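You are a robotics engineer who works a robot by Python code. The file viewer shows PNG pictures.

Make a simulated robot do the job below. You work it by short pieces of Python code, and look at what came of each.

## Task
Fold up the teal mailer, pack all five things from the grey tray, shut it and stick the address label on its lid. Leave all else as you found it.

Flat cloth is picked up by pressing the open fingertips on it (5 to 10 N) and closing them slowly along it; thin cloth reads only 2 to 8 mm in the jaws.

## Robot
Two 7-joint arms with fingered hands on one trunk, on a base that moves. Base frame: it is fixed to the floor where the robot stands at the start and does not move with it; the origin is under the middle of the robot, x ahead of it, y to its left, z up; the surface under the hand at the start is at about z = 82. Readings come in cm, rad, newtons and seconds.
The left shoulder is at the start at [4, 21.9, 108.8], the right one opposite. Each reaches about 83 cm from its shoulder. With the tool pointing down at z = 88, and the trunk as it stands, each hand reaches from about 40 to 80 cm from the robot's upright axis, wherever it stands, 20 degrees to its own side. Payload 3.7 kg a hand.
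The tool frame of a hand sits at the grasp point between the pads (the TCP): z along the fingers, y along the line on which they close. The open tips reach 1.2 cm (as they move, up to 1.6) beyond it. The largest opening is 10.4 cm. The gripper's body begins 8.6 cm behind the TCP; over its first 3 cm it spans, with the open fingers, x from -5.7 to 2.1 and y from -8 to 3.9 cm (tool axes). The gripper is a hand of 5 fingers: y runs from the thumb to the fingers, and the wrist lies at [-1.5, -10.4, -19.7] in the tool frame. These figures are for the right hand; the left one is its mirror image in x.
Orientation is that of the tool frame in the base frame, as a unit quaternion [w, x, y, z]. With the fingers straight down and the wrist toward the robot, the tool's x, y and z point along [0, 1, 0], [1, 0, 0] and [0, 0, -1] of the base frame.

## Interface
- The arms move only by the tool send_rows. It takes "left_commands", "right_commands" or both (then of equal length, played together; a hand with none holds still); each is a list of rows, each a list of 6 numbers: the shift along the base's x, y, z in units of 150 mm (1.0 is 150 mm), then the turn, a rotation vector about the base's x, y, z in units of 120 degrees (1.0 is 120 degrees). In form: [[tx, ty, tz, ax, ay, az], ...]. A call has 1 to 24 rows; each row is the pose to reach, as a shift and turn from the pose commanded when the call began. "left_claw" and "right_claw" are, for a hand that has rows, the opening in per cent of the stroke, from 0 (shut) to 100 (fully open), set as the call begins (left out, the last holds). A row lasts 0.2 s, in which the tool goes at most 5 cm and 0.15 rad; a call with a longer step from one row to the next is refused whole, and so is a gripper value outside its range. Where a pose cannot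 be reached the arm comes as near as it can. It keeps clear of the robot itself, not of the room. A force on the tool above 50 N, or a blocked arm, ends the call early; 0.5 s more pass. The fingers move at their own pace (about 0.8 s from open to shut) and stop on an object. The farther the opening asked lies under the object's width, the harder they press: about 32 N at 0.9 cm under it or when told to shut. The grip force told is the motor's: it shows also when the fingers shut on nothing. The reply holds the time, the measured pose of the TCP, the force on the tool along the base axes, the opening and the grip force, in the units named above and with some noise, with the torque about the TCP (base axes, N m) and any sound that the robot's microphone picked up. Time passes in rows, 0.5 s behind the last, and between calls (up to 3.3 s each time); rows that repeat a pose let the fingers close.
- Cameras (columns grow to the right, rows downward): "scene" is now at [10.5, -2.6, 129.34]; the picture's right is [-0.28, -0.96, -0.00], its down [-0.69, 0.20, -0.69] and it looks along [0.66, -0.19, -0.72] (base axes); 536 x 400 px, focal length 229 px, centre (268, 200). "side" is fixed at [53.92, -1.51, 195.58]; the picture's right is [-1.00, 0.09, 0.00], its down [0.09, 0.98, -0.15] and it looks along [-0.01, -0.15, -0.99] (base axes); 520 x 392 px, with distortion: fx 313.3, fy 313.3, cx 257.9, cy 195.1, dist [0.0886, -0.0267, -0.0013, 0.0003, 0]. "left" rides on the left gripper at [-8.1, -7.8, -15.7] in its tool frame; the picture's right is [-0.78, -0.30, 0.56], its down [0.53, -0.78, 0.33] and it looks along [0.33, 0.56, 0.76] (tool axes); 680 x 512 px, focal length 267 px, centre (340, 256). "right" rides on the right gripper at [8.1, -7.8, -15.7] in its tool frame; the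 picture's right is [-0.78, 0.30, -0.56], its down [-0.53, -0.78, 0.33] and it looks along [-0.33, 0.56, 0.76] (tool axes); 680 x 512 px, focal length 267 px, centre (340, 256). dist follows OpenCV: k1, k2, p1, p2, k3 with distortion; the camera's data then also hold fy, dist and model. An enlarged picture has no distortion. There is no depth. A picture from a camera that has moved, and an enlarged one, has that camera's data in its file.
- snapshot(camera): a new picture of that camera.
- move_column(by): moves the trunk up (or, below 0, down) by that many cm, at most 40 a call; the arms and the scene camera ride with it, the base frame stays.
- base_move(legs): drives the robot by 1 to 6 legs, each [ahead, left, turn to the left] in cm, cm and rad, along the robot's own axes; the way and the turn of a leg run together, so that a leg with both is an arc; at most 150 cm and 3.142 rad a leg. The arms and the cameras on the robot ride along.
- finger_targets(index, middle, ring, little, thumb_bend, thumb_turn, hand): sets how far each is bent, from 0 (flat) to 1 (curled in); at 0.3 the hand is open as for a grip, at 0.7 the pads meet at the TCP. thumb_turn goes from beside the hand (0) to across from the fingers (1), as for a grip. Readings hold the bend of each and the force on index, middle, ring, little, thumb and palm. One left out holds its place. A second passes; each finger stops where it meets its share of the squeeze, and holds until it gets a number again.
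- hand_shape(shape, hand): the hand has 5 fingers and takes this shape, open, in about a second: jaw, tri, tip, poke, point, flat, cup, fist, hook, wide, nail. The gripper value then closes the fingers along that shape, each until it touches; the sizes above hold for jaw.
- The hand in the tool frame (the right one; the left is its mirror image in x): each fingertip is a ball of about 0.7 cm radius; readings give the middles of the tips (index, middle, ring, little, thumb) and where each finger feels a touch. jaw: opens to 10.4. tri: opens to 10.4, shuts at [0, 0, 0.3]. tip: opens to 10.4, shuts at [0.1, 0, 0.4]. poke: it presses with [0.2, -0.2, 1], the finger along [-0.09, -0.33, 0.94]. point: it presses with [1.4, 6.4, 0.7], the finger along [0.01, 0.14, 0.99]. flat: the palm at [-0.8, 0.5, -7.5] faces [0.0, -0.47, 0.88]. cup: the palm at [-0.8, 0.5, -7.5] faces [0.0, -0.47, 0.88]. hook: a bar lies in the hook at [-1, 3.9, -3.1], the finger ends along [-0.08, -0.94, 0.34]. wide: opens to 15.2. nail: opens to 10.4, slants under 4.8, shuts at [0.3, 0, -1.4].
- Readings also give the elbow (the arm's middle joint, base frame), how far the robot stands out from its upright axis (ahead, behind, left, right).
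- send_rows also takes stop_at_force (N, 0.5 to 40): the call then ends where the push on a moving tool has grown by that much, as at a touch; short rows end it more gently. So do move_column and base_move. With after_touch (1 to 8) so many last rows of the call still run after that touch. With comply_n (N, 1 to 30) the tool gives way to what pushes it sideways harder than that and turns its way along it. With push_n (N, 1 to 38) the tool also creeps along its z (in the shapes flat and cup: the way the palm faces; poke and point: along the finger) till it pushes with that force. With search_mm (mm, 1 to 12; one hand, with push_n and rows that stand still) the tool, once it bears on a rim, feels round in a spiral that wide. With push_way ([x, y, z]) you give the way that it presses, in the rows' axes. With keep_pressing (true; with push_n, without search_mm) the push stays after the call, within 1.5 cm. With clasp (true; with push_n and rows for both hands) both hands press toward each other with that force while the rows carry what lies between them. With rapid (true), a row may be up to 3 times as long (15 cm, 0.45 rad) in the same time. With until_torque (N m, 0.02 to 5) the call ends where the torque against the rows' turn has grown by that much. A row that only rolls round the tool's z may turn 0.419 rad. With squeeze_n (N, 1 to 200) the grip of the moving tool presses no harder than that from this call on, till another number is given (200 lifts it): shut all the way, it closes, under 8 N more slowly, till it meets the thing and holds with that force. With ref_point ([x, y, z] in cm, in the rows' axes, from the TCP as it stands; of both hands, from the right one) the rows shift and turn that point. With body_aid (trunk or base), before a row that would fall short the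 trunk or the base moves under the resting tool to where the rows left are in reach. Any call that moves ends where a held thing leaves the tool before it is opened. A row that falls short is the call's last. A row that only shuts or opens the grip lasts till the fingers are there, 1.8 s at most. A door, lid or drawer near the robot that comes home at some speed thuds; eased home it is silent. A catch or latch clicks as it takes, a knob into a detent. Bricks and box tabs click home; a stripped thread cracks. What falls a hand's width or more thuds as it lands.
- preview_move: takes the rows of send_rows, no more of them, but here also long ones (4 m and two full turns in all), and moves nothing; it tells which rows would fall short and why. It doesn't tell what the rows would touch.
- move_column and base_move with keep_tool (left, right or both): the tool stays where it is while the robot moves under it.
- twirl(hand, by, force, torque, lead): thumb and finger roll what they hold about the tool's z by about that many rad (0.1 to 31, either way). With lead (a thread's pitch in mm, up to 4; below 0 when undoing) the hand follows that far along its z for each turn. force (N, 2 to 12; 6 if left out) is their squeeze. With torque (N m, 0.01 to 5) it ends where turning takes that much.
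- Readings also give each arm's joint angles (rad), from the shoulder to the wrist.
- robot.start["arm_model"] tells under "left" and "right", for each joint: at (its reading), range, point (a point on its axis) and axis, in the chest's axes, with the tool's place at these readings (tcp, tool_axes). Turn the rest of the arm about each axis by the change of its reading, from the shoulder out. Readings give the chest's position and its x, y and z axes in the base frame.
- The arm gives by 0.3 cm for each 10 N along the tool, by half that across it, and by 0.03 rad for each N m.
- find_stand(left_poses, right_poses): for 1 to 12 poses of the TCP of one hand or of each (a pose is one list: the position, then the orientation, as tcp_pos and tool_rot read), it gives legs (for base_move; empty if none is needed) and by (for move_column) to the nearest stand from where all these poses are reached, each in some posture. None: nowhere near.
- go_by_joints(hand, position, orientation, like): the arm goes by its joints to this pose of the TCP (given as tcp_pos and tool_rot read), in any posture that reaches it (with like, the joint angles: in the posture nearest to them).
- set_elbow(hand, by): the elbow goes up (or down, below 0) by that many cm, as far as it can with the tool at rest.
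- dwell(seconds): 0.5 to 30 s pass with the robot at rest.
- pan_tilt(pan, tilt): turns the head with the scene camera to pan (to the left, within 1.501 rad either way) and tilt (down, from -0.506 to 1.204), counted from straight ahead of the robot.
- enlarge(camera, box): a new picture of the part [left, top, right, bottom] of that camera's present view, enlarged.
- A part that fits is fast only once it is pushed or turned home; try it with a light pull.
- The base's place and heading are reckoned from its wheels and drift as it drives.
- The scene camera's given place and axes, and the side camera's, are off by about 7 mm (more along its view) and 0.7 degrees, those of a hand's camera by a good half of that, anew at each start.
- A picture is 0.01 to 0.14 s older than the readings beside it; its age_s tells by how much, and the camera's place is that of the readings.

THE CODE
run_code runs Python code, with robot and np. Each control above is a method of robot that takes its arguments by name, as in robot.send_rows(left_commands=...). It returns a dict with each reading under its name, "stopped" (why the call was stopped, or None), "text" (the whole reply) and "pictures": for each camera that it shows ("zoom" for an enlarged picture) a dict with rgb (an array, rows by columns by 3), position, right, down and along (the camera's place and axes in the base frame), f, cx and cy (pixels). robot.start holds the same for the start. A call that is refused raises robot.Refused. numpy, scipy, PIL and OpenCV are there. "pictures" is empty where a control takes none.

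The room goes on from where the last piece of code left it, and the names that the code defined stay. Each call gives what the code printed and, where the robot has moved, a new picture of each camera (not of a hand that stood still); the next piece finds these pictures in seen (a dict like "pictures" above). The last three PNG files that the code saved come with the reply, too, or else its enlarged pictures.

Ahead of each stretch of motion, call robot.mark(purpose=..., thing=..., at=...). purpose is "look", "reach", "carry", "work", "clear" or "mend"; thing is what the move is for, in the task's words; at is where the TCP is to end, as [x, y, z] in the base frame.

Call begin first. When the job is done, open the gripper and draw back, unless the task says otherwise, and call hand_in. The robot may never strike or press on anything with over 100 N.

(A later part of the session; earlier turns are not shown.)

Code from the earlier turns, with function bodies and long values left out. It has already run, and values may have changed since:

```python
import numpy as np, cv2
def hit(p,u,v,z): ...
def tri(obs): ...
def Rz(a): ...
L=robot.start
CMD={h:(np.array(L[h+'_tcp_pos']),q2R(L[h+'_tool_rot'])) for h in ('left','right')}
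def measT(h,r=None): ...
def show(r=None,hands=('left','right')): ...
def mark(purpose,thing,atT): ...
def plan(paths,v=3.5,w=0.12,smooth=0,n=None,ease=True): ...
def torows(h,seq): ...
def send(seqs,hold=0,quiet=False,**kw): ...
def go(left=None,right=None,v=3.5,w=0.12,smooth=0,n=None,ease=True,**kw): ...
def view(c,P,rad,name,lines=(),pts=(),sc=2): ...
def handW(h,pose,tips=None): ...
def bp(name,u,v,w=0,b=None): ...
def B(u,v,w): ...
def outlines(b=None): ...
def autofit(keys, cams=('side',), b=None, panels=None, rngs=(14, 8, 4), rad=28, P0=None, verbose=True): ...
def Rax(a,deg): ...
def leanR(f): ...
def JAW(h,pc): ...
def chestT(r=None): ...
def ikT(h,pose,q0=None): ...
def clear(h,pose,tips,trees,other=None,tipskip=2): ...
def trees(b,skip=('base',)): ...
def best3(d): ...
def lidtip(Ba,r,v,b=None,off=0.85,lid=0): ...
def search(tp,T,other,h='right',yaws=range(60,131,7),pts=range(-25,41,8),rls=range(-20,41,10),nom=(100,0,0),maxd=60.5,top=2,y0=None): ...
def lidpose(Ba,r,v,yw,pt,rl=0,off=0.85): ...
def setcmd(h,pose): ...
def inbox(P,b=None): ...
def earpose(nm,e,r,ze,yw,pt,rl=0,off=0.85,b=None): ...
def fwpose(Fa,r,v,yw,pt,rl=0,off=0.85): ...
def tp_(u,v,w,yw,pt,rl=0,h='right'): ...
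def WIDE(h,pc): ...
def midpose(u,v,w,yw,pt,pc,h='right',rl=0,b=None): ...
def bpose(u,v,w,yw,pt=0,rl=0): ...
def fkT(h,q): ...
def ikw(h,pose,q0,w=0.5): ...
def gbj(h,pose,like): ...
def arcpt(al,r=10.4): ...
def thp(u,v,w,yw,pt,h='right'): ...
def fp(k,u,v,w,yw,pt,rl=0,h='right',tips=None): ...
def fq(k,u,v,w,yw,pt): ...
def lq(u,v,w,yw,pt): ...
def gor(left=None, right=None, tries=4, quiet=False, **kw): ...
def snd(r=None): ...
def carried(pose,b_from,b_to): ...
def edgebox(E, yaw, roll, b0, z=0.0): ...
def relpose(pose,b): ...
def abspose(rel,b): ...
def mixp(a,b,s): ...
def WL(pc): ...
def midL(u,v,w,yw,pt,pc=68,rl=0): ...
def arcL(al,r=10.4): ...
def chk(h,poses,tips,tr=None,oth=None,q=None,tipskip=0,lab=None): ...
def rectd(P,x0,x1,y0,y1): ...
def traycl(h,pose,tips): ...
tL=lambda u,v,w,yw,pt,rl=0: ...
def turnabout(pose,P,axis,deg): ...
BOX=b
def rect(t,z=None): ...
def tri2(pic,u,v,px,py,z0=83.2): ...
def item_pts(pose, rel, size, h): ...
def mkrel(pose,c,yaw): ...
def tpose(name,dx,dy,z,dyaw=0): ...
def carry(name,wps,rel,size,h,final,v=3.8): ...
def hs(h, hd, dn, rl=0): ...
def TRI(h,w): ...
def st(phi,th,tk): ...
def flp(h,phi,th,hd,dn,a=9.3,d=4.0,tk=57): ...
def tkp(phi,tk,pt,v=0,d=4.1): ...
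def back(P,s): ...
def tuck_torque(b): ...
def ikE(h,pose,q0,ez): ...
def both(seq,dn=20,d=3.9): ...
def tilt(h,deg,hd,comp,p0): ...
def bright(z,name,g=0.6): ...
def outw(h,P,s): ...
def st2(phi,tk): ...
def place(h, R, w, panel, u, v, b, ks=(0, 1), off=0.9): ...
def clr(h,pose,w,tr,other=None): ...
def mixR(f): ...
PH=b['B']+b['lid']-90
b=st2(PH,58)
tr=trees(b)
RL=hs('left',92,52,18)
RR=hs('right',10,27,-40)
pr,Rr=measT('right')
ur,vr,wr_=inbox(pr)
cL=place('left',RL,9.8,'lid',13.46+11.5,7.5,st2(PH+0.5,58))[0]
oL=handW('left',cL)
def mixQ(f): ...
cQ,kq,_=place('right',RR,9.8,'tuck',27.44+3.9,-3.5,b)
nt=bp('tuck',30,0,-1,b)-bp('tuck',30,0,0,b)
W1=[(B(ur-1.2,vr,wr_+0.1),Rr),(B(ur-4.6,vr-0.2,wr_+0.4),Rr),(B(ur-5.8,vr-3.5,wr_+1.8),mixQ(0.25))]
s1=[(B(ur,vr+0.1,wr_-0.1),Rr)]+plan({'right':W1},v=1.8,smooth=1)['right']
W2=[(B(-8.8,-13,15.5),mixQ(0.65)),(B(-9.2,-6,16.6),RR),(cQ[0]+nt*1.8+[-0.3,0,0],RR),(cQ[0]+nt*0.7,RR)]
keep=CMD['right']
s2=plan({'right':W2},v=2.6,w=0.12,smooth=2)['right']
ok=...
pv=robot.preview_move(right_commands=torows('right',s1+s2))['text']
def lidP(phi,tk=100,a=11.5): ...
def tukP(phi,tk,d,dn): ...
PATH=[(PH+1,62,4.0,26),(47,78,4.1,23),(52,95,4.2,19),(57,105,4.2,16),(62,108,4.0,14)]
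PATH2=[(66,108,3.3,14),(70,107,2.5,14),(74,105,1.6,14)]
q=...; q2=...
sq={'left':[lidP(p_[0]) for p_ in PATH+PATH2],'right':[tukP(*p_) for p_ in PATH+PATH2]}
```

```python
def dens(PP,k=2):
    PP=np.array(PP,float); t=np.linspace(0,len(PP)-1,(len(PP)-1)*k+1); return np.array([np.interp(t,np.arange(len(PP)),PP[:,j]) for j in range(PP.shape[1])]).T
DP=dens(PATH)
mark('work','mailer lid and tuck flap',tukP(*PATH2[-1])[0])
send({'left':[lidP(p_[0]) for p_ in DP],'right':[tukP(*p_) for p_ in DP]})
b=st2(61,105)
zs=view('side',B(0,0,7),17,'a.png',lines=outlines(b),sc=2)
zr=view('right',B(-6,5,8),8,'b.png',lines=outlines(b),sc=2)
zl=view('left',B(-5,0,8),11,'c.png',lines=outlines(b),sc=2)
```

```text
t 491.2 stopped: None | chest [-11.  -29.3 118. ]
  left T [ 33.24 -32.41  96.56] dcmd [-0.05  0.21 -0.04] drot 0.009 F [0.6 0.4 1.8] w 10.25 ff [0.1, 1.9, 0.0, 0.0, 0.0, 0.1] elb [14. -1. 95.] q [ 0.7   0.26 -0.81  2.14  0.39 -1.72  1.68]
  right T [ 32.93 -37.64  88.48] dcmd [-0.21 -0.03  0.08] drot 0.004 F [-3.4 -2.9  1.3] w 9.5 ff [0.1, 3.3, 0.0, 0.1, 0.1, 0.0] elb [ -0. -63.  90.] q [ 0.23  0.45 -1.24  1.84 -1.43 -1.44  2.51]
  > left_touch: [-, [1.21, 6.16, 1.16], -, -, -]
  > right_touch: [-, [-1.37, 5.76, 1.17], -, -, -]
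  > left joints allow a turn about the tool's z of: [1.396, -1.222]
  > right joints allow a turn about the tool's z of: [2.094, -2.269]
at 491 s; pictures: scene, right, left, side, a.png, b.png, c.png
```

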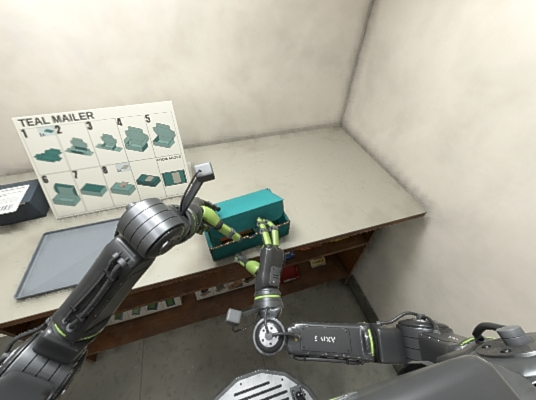

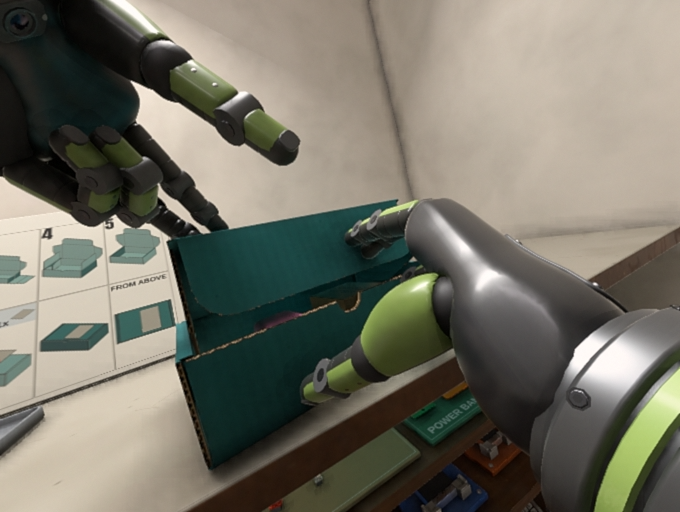

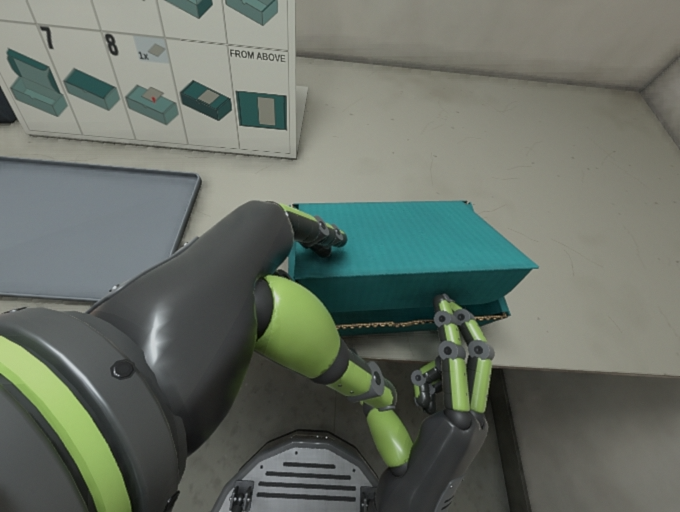

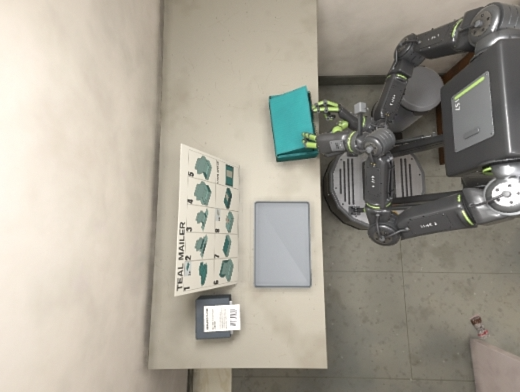

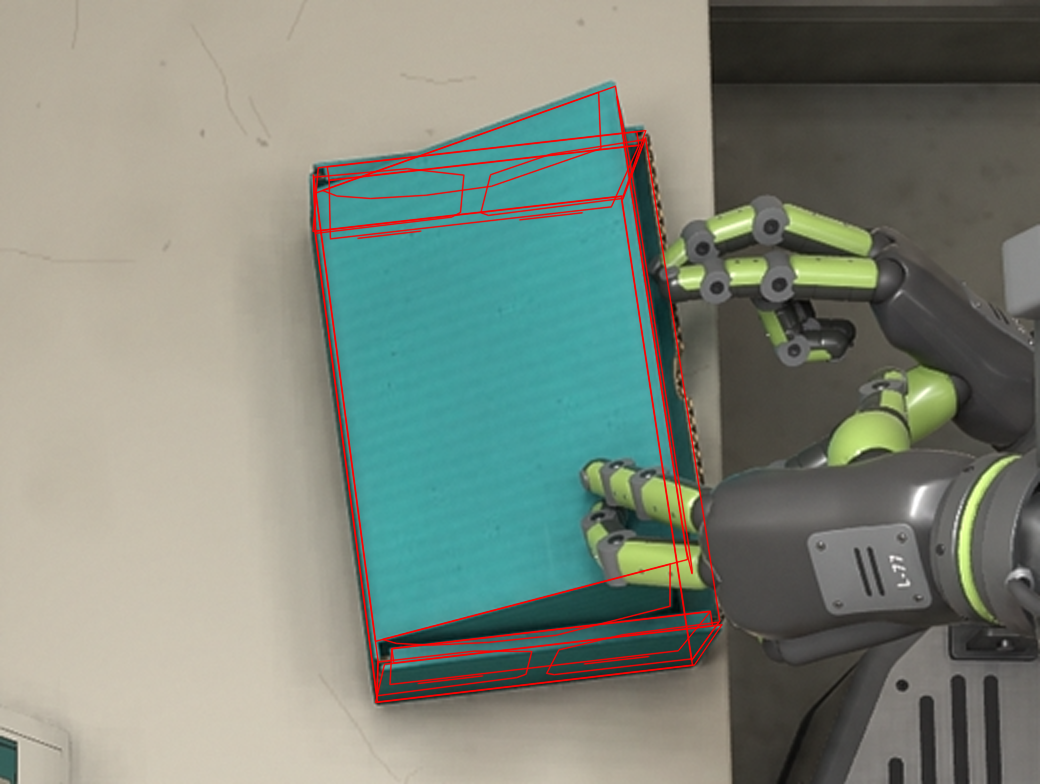

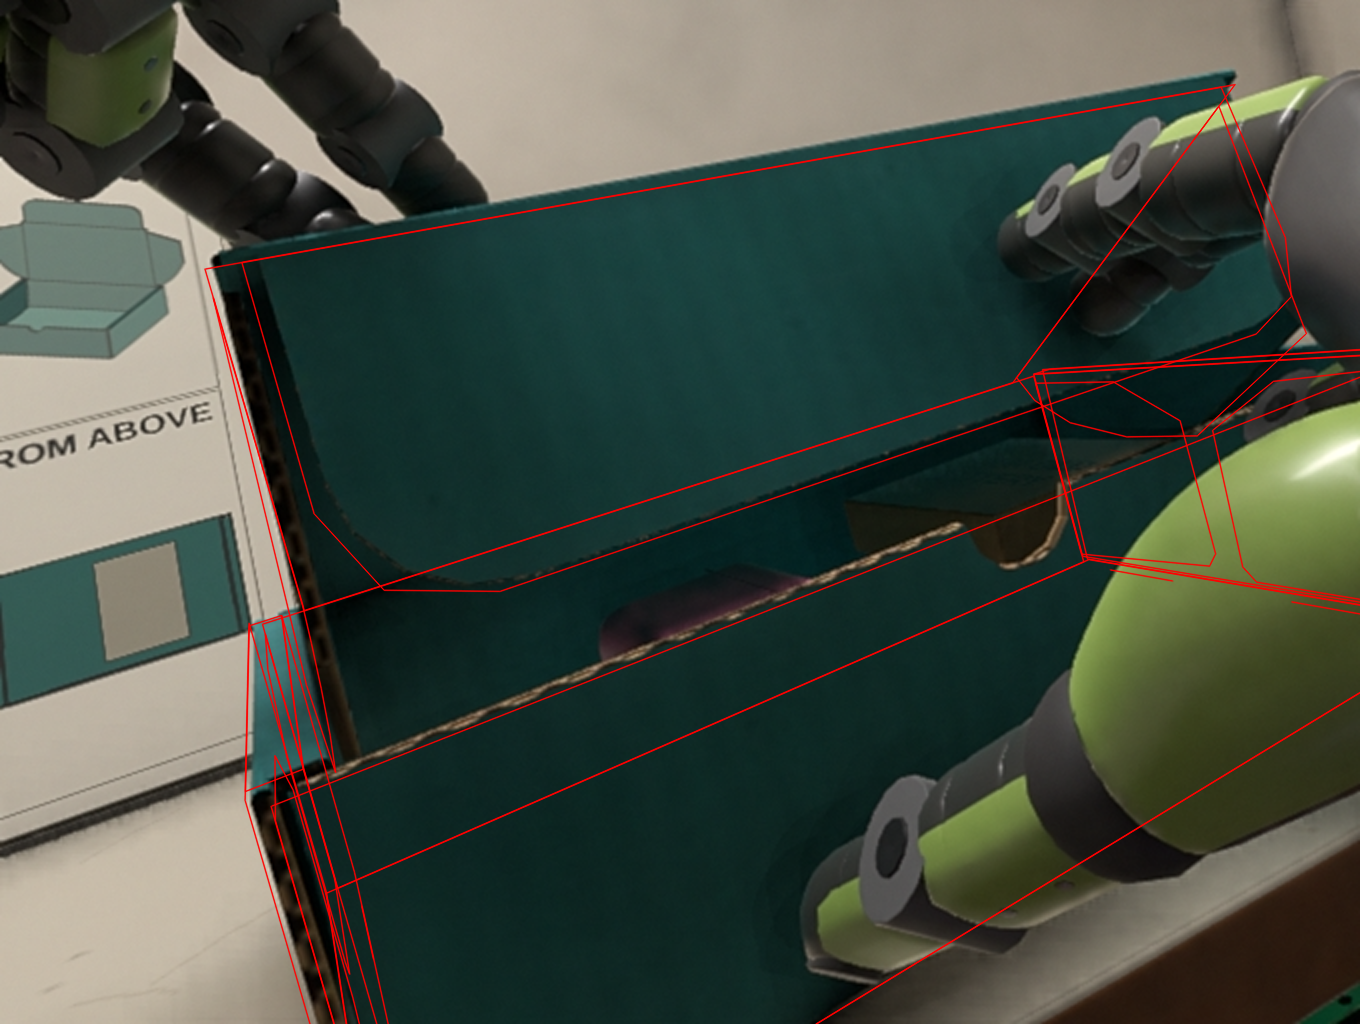

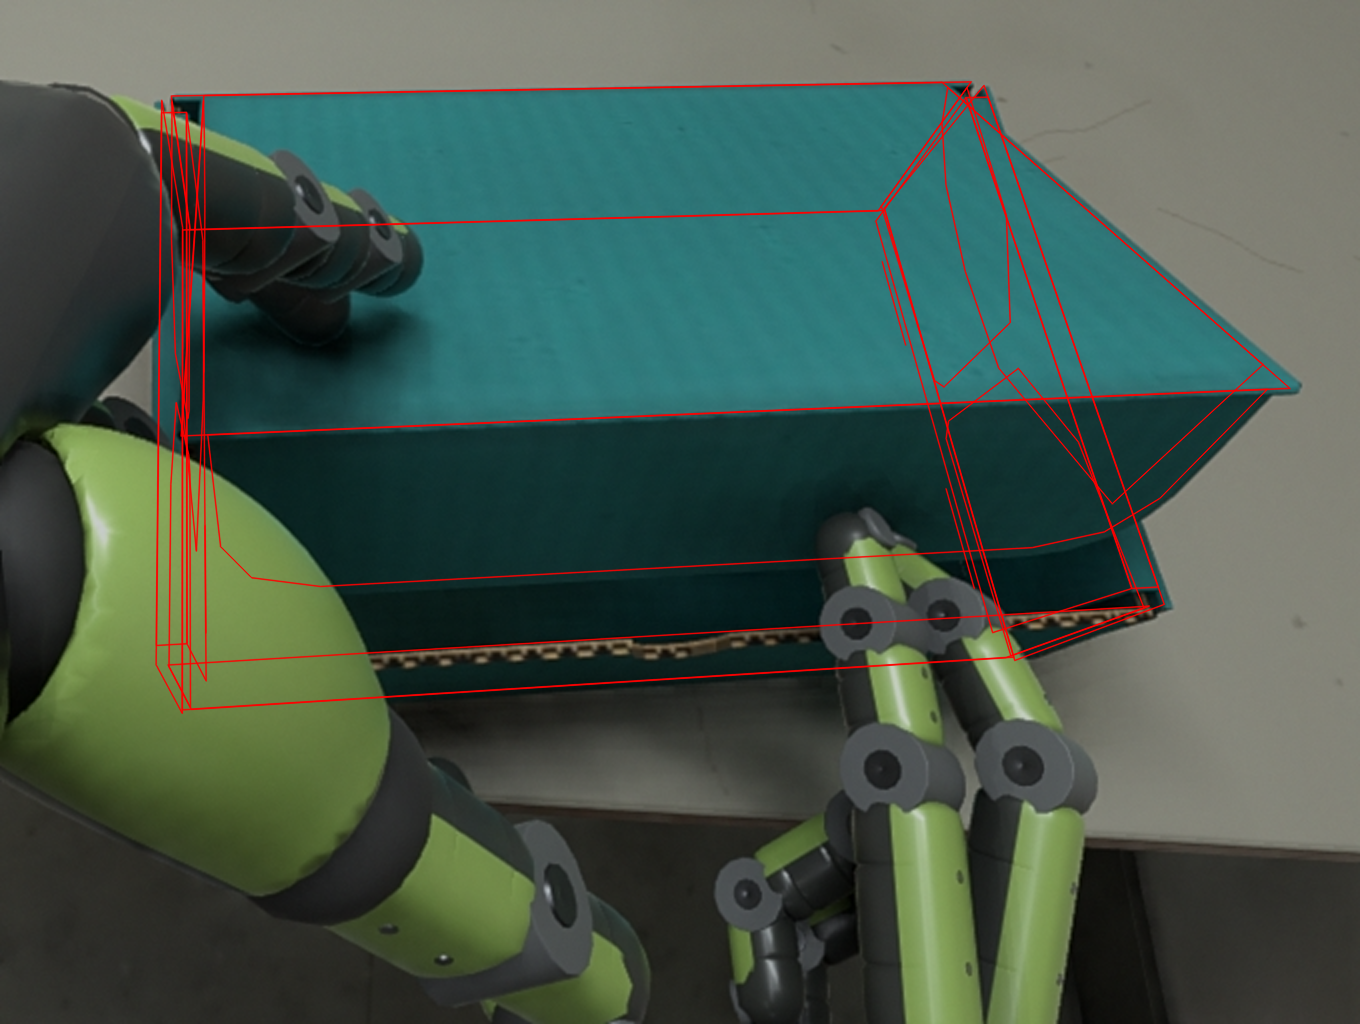

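```python
import inspect
print(PATH, PATH2)
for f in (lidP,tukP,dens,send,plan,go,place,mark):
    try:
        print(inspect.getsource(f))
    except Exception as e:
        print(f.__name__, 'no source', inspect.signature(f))
show()
```

```text
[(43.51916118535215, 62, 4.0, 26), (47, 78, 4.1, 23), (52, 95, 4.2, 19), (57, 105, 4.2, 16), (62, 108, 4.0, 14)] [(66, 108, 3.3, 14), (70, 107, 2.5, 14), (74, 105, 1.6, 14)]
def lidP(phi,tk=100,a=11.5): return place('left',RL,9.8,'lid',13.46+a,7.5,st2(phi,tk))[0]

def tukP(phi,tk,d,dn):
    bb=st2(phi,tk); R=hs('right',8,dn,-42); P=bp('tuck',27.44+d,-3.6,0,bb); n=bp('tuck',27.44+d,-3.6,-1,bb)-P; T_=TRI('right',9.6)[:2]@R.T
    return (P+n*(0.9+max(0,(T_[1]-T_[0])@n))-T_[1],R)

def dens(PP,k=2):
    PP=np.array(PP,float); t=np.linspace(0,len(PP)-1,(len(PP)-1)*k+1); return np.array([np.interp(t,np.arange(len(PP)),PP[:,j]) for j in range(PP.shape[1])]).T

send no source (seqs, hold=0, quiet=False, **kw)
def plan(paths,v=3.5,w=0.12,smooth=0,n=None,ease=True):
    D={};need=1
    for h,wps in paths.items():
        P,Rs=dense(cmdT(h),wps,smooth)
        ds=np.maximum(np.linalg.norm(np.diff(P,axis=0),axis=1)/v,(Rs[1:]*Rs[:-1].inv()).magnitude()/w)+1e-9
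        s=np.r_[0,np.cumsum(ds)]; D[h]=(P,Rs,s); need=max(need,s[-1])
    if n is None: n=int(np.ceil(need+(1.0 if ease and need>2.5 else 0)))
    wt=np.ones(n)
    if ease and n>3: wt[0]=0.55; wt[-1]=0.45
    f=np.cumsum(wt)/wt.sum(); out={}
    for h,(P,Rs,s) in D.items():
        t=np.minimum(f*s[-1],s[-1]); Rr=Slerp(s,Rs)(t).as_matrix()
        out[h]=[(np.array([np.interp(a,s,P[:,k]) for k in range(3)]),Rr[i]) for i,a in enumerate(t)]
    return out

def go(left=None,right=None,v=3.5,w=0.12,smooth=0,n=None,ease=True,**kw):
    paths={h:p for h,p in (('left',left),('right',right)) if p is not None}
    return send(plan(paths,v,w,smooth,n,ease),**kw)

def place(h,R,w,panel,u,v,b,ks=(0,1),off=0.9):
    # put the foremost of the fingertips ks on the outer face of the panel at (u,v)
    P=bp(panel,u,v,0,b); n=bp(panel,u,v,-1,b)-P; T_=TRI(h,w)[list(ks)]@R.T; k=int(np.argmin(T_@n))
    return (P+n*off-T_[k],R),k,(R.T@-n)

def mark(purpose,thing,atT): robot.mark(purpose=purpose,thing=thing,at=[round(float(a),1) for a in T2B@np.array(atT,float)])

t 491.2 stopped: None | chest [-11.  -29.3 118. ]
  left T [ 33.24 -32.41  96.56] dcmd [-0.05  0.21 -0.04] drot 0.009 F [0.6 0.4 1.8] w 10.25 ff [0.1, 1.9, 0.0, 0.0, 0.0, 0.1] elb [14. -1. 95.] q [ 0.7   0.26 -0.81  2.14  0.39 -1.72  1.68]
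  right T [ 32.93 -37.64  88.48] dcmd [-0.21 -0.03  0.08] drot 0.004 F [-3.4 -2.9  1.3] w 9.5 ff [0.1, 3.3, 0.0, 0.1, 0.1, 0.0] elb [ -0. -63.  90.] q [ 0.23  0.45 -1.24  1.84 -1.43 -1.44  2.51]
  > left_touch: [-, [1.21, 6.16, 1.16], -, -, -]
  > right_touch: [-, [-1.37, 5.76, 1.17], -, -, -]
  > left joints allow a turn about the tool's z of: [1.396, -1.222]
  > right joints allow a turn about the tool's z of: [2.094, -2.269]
at 491 s; pictures: none, as the robot has not moved
```

```python
DP=dens([PATH[-1]]+PATH2)[1:]
mark('work','mailer lid',lidP(74)[0])
send({'left':[lidP(p[0]) for p in DP],'right':[tukP(*p) for p in DP]})
show()
```

```text
t 492.9 stopped: None | chest [-11.  -29.3 118. ]
  left T [ 32.32 -32.59  94.57] dcmd [0.09 0.17 0.13] drot 0.012 F [ 2.5 -0.5  3.4] w 10.12 ff [0.1, 3.6, 0.0, 0.1, 0.0, 0.0] elb [13.  0. 94.] q [ 0.66  0.29 -0.86  2.16  0.34 -1.67  1.7 ]
  right T [ 32.46 -37.71  87.92] dcmd [-0.12 -0.03  0.03] drot 0.003 F [-0.8  0.2  0.3] w 9.58 ff [0.0, 0.0, 0.0, 0.0, 0.0, 0.0] elb [ -1. -64.  89.] q [ 0.22  0.46 -1.24  1.84 -1.43 -1.44  2.52]
  > left_touch: [-, [1.22, 6.09, 1.22], -, -, -]
  > left joints allow a turn about the tool's z of: [1.396, -1.222]
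  > right joints allow a turn about the tool's z of: [2.094, -2.269]
t 492.9 stopped: None | chest [-11.  -29.3 118. ]
  left T [ 32.32 -32.59  94.57] dcmd [0.09 0.17 0.13] drot 0.012 F [ 2.5 -0.5  3.4] w 10.12 ff [0.1, 3.6, 0.0, 0.1, 0.0, 0.0] elb [13.  0. 94.] q [ 0.66  0.29 -0.86  2.16  0.34 -1.67  1.7 ]
  right T [ 32.46 -37.71  87.92] dcmd [-0.12 -0.03  0.03] drot 0.003 F [-0.8  0.2  0.3] w 9.58 ff [0.0, 0.0, 0.0, 0.0, 0.0, 0.0] elb [ -1. -64.  89.] q [ 0.22  0.46 -1.24  1.84 -1.43 -1.44  2.52]
  > left_touch: [-, [1.22, 6.09, 1.22], -, -, -]
  > left joints allow a turn about the tool's z of: [1.396, -1.222]
  > right joints allow a turn about the tool's z of: [2.094, -2.269]
at 493 s; pictures: scene, right, left, side
```

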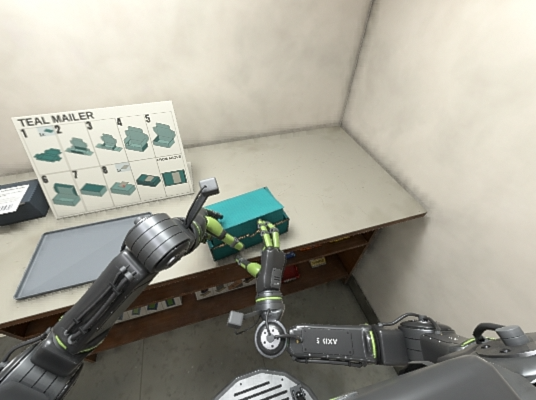

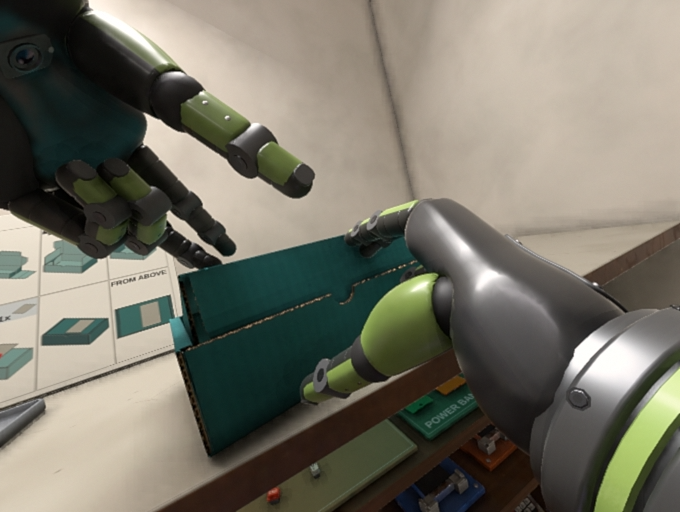

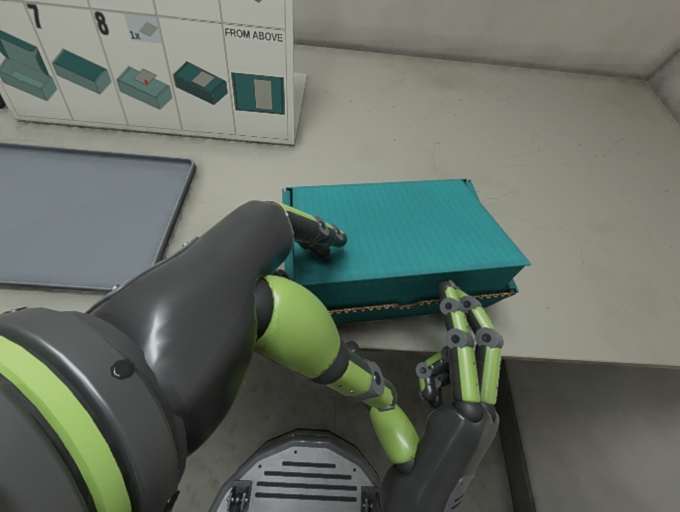

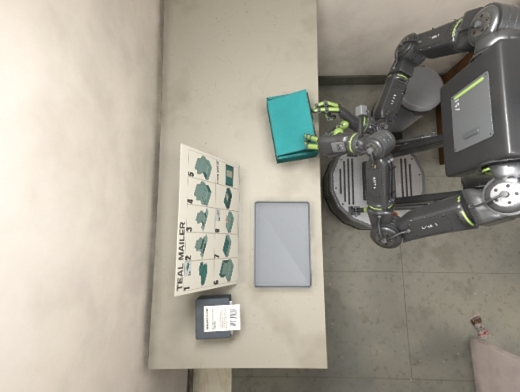

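```python
bb=st2(74,105)
p1=view('right',B(-7,3,6),14,'a.png',lines=outlines(bb))
p2=view('right',B(-7,3,6),14,'b.png'); bright(p2,'b.png',0.55)
p3=view('left',B(-5,-2,7),15,'c.png')
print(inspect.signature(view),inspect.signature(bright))
```

```text
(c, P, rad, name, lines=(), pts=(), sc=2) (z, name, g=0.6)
at 493 s; pictures: a.png, b.png, c.png
```

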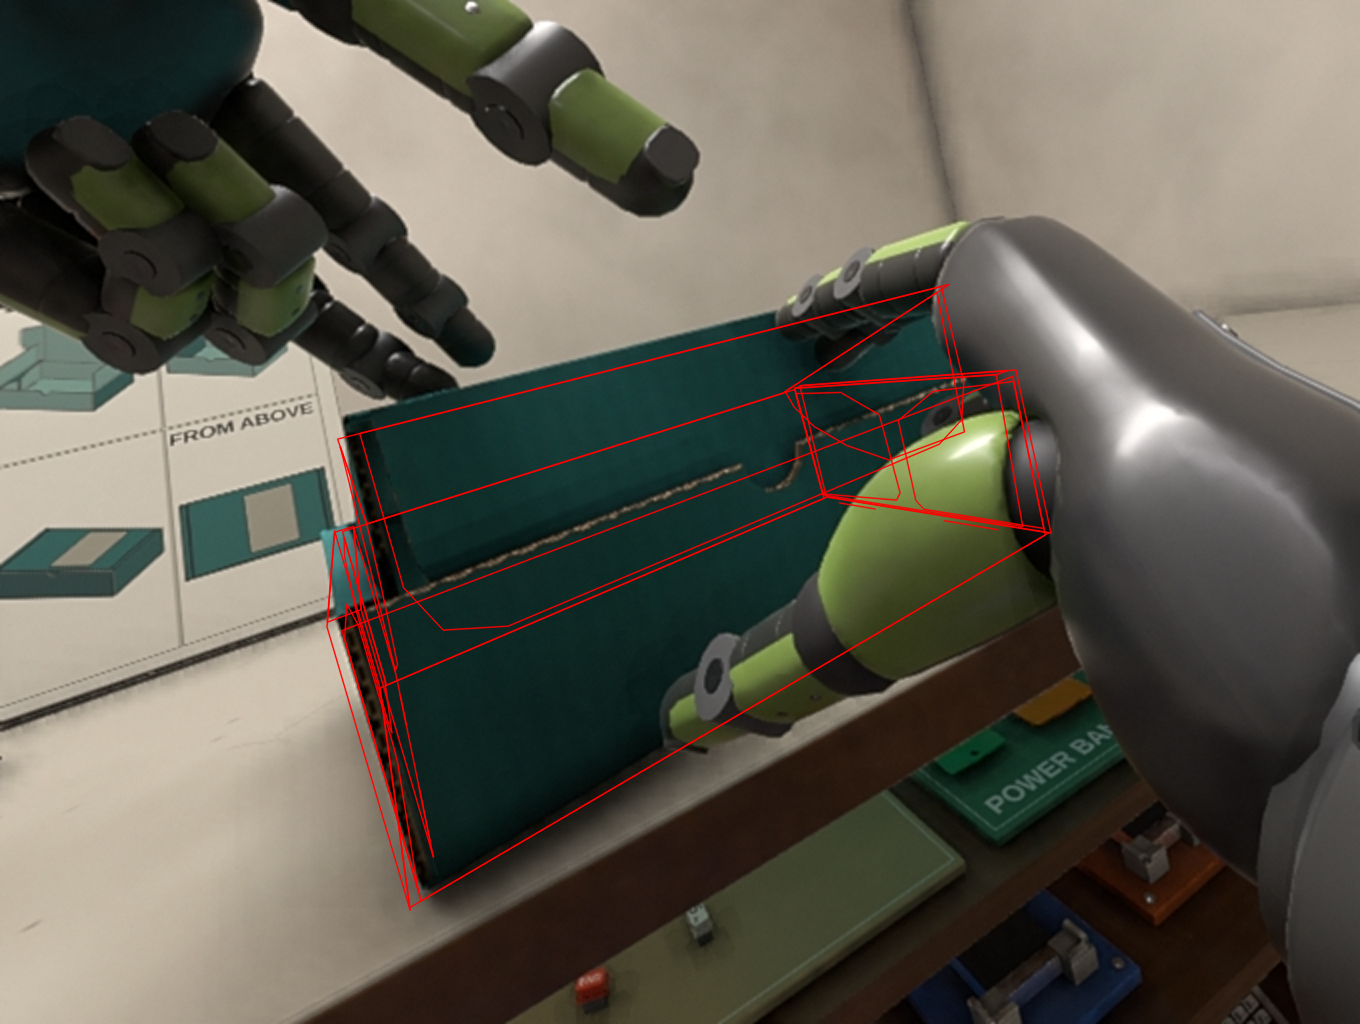

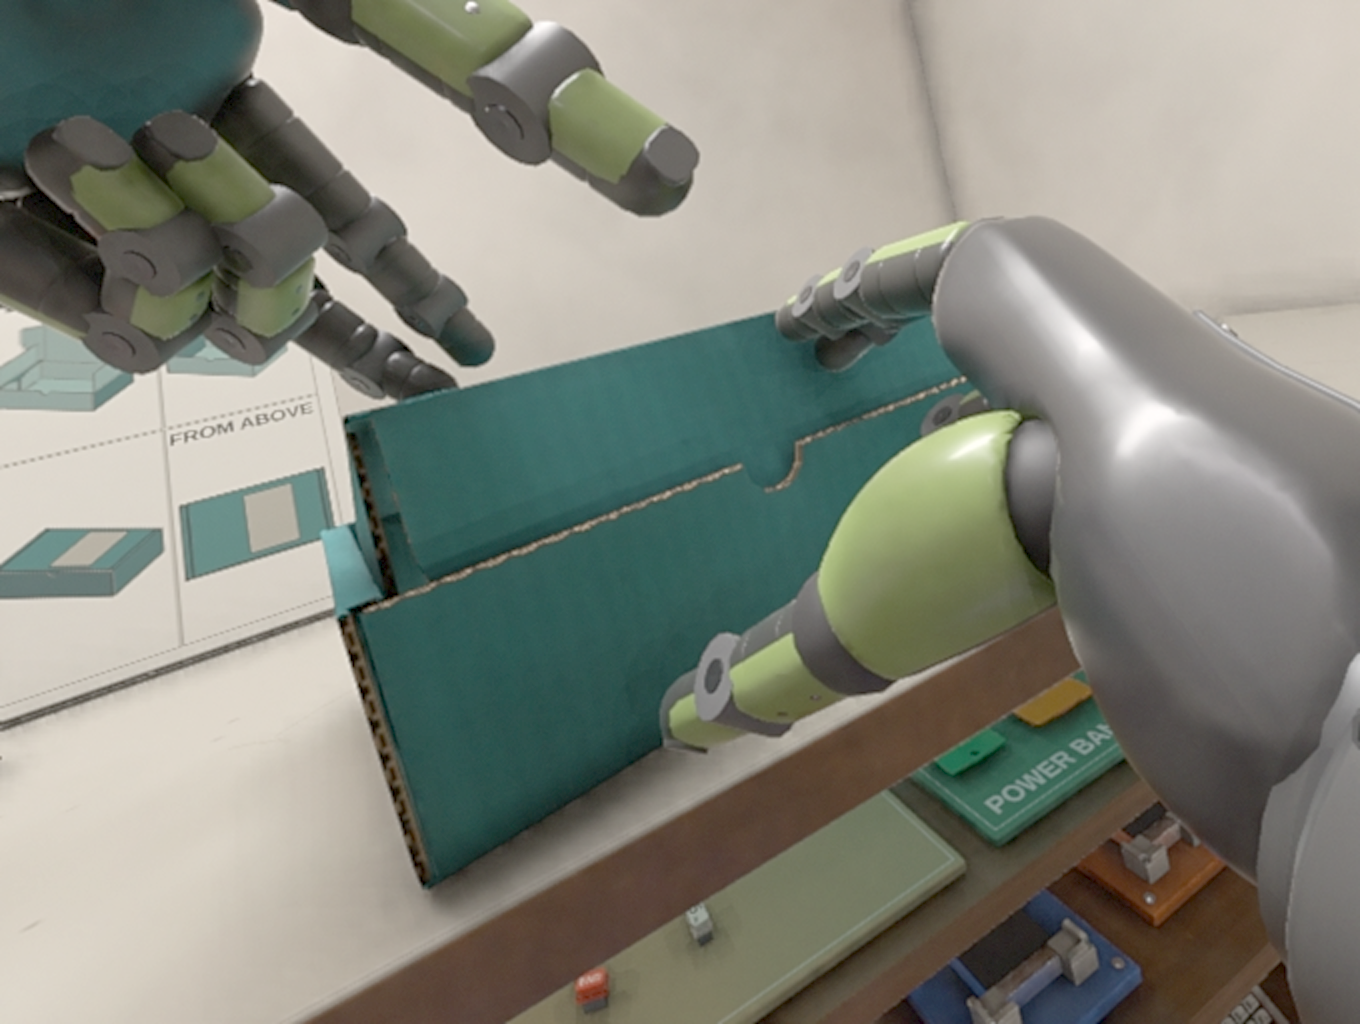

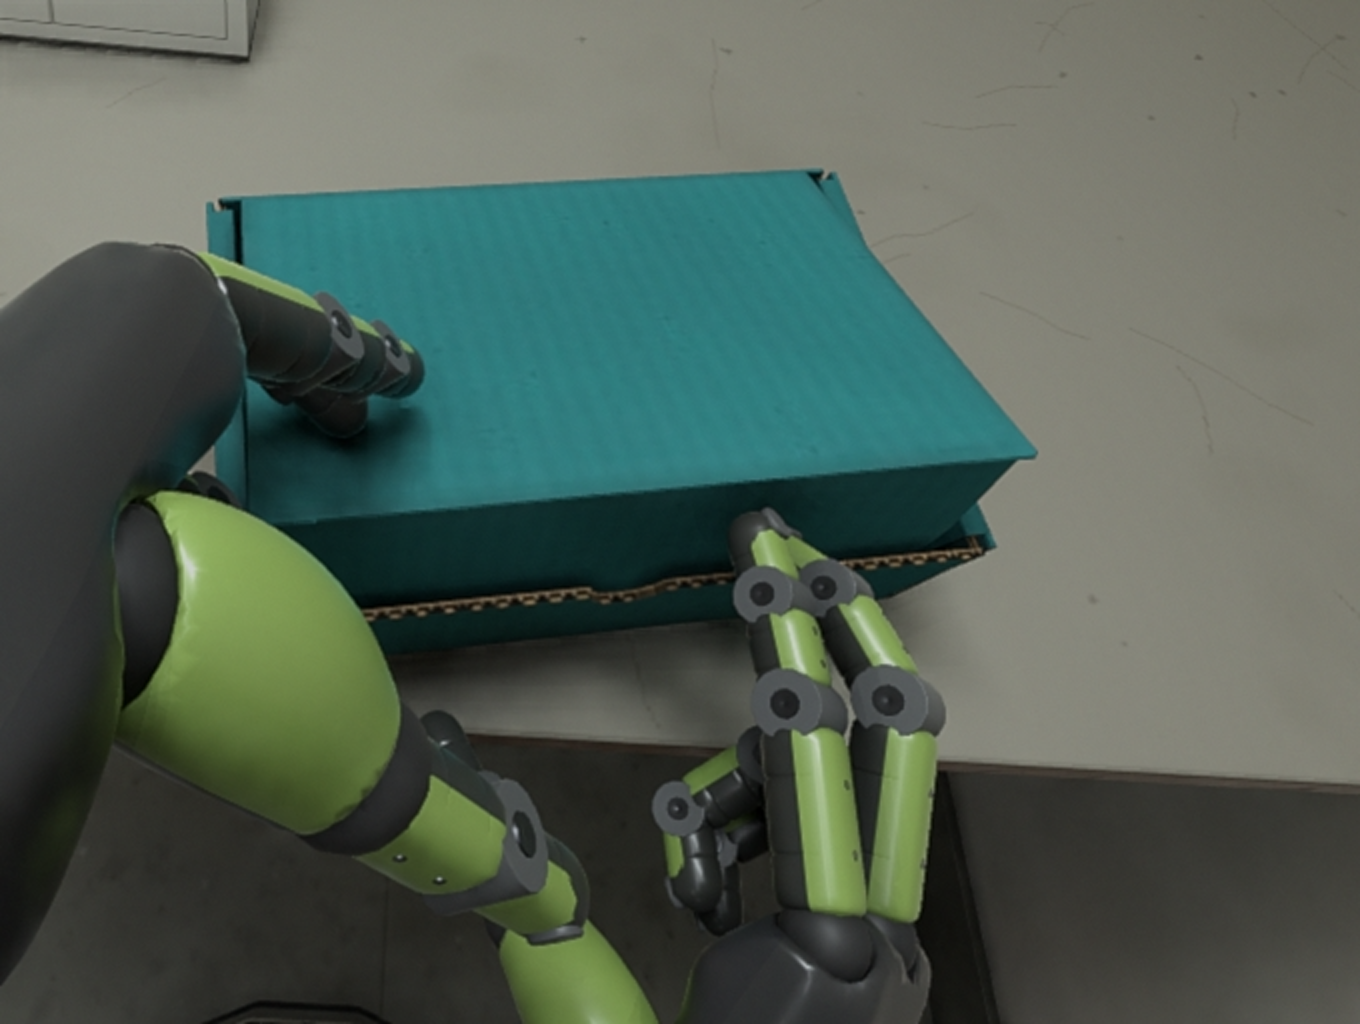

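```python
pa=view('side',np.array([61,28,88.]),14,'a.png')
pb=view('scene',np.array([61,28,88.]),16,'b.png')
pc=view('scene',np.array([62,-8,92.]),20,'c.png')
```

```text
at 493 s; pictures: a.png, b.png, c.png
```

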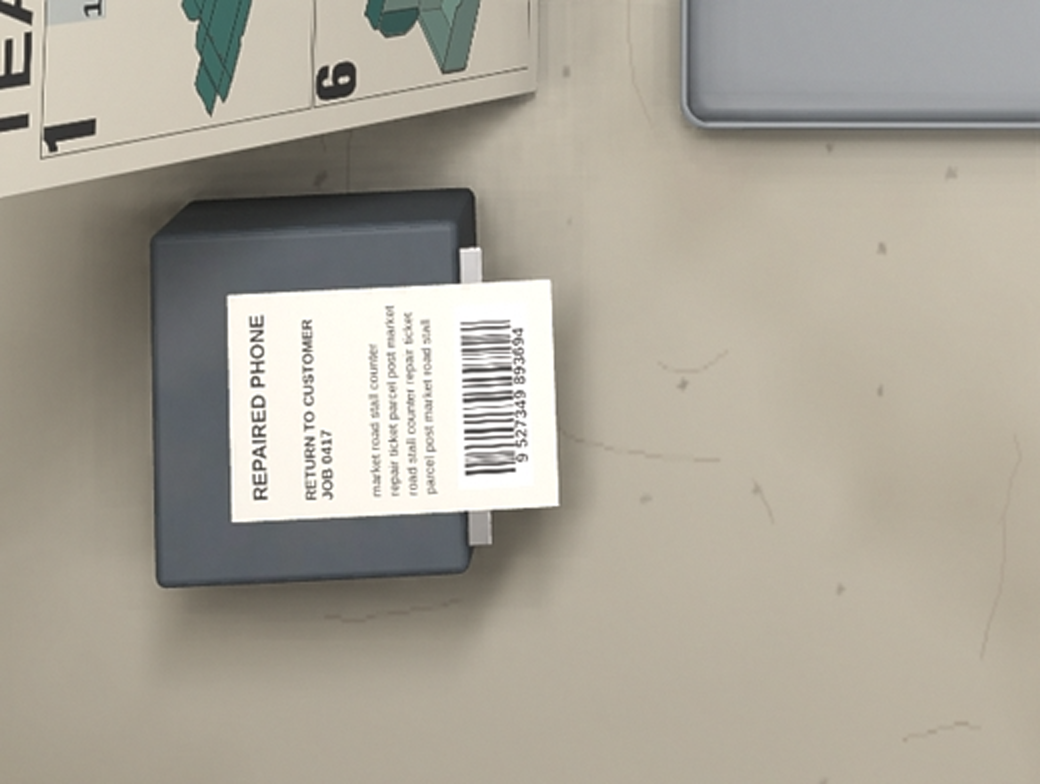

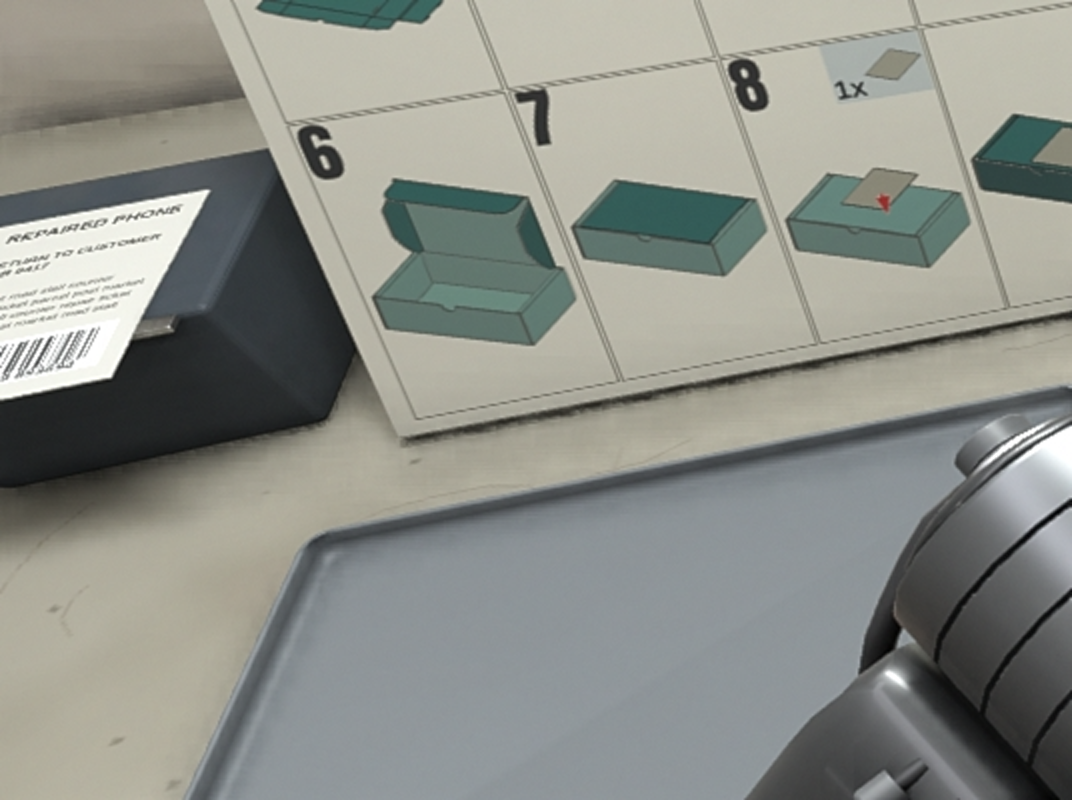

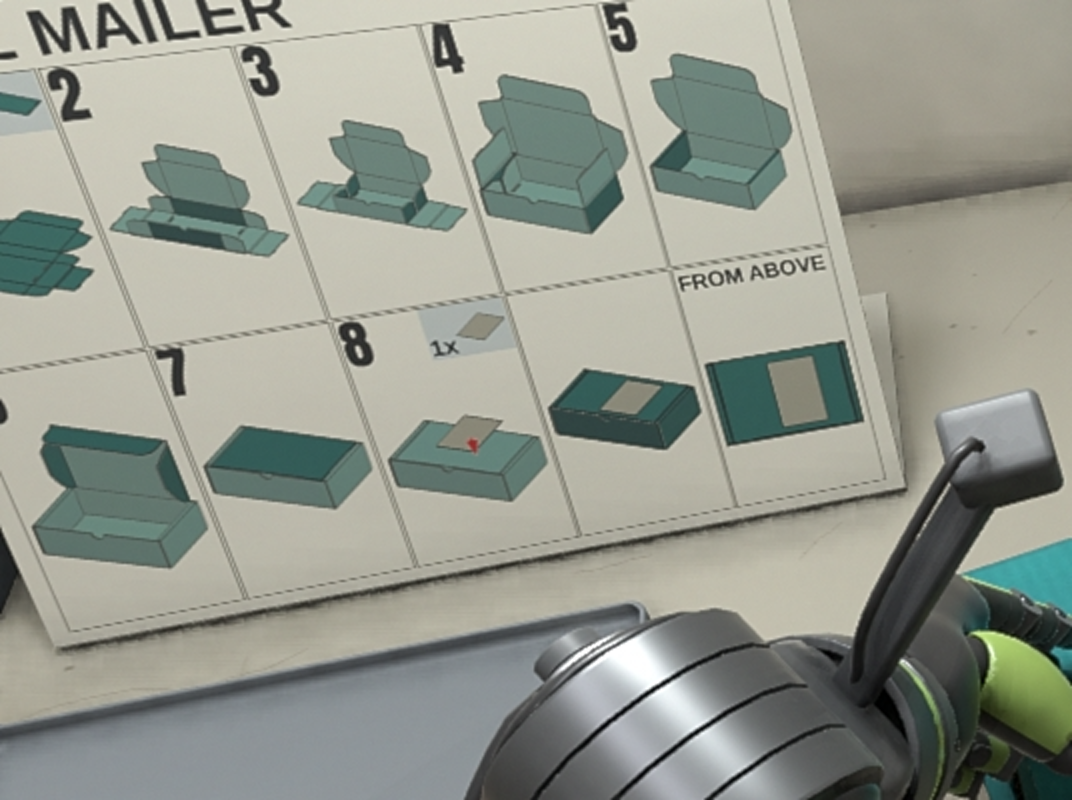

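```python
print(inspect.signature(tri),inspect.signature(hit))
for nm,a,b in [('label far right',(227,295),(210,190)),('label near right',(551,280),(110,379)),('block top near right',(455,222),(210,311)),('block bottom near right',(473,189),(328,418)),('strip right front',(481,247),(172,332)),('board corner',(535,92),(400,436))]:
    print(nm,tri([(pa,*a),(pb,*b)]))
for z in (88,89,90,91):
    print(z,[np.round(hit(pa,*q,z),2) for q in [(227,295),(551,280),(559,505),(233,522)]])
pd=view('left',np.array([63,-20,88.]),6,'d.png')
```

```text
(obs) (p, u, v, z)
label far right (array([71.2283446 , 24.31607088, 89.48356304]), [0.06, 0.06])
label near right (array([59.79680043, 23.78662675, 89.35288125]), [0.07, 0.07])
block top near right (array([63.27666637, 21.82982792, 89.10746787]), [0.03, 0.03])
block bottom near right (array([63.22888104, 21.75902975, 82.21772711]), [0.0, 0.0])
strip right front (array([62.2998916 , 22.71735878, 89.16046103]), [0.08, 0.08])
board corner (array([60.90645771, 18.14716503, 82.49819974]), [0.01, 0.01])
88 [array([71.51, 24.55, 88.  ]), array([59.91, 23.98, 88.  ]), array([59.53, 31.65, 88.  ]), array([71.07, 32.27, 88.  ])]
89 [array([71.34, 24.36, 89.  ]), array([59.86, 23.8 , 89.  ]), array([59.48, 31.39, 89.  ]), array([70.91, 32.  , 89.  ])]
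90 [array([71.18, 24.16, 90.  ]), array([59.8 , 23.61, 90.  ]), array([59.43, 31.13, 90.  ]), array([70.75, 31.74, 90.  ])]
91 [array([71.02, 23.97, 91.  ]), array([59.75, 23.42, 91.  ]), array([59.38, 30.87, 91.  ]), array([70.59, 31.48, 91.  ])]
at 493 s; pictures: d.png
```

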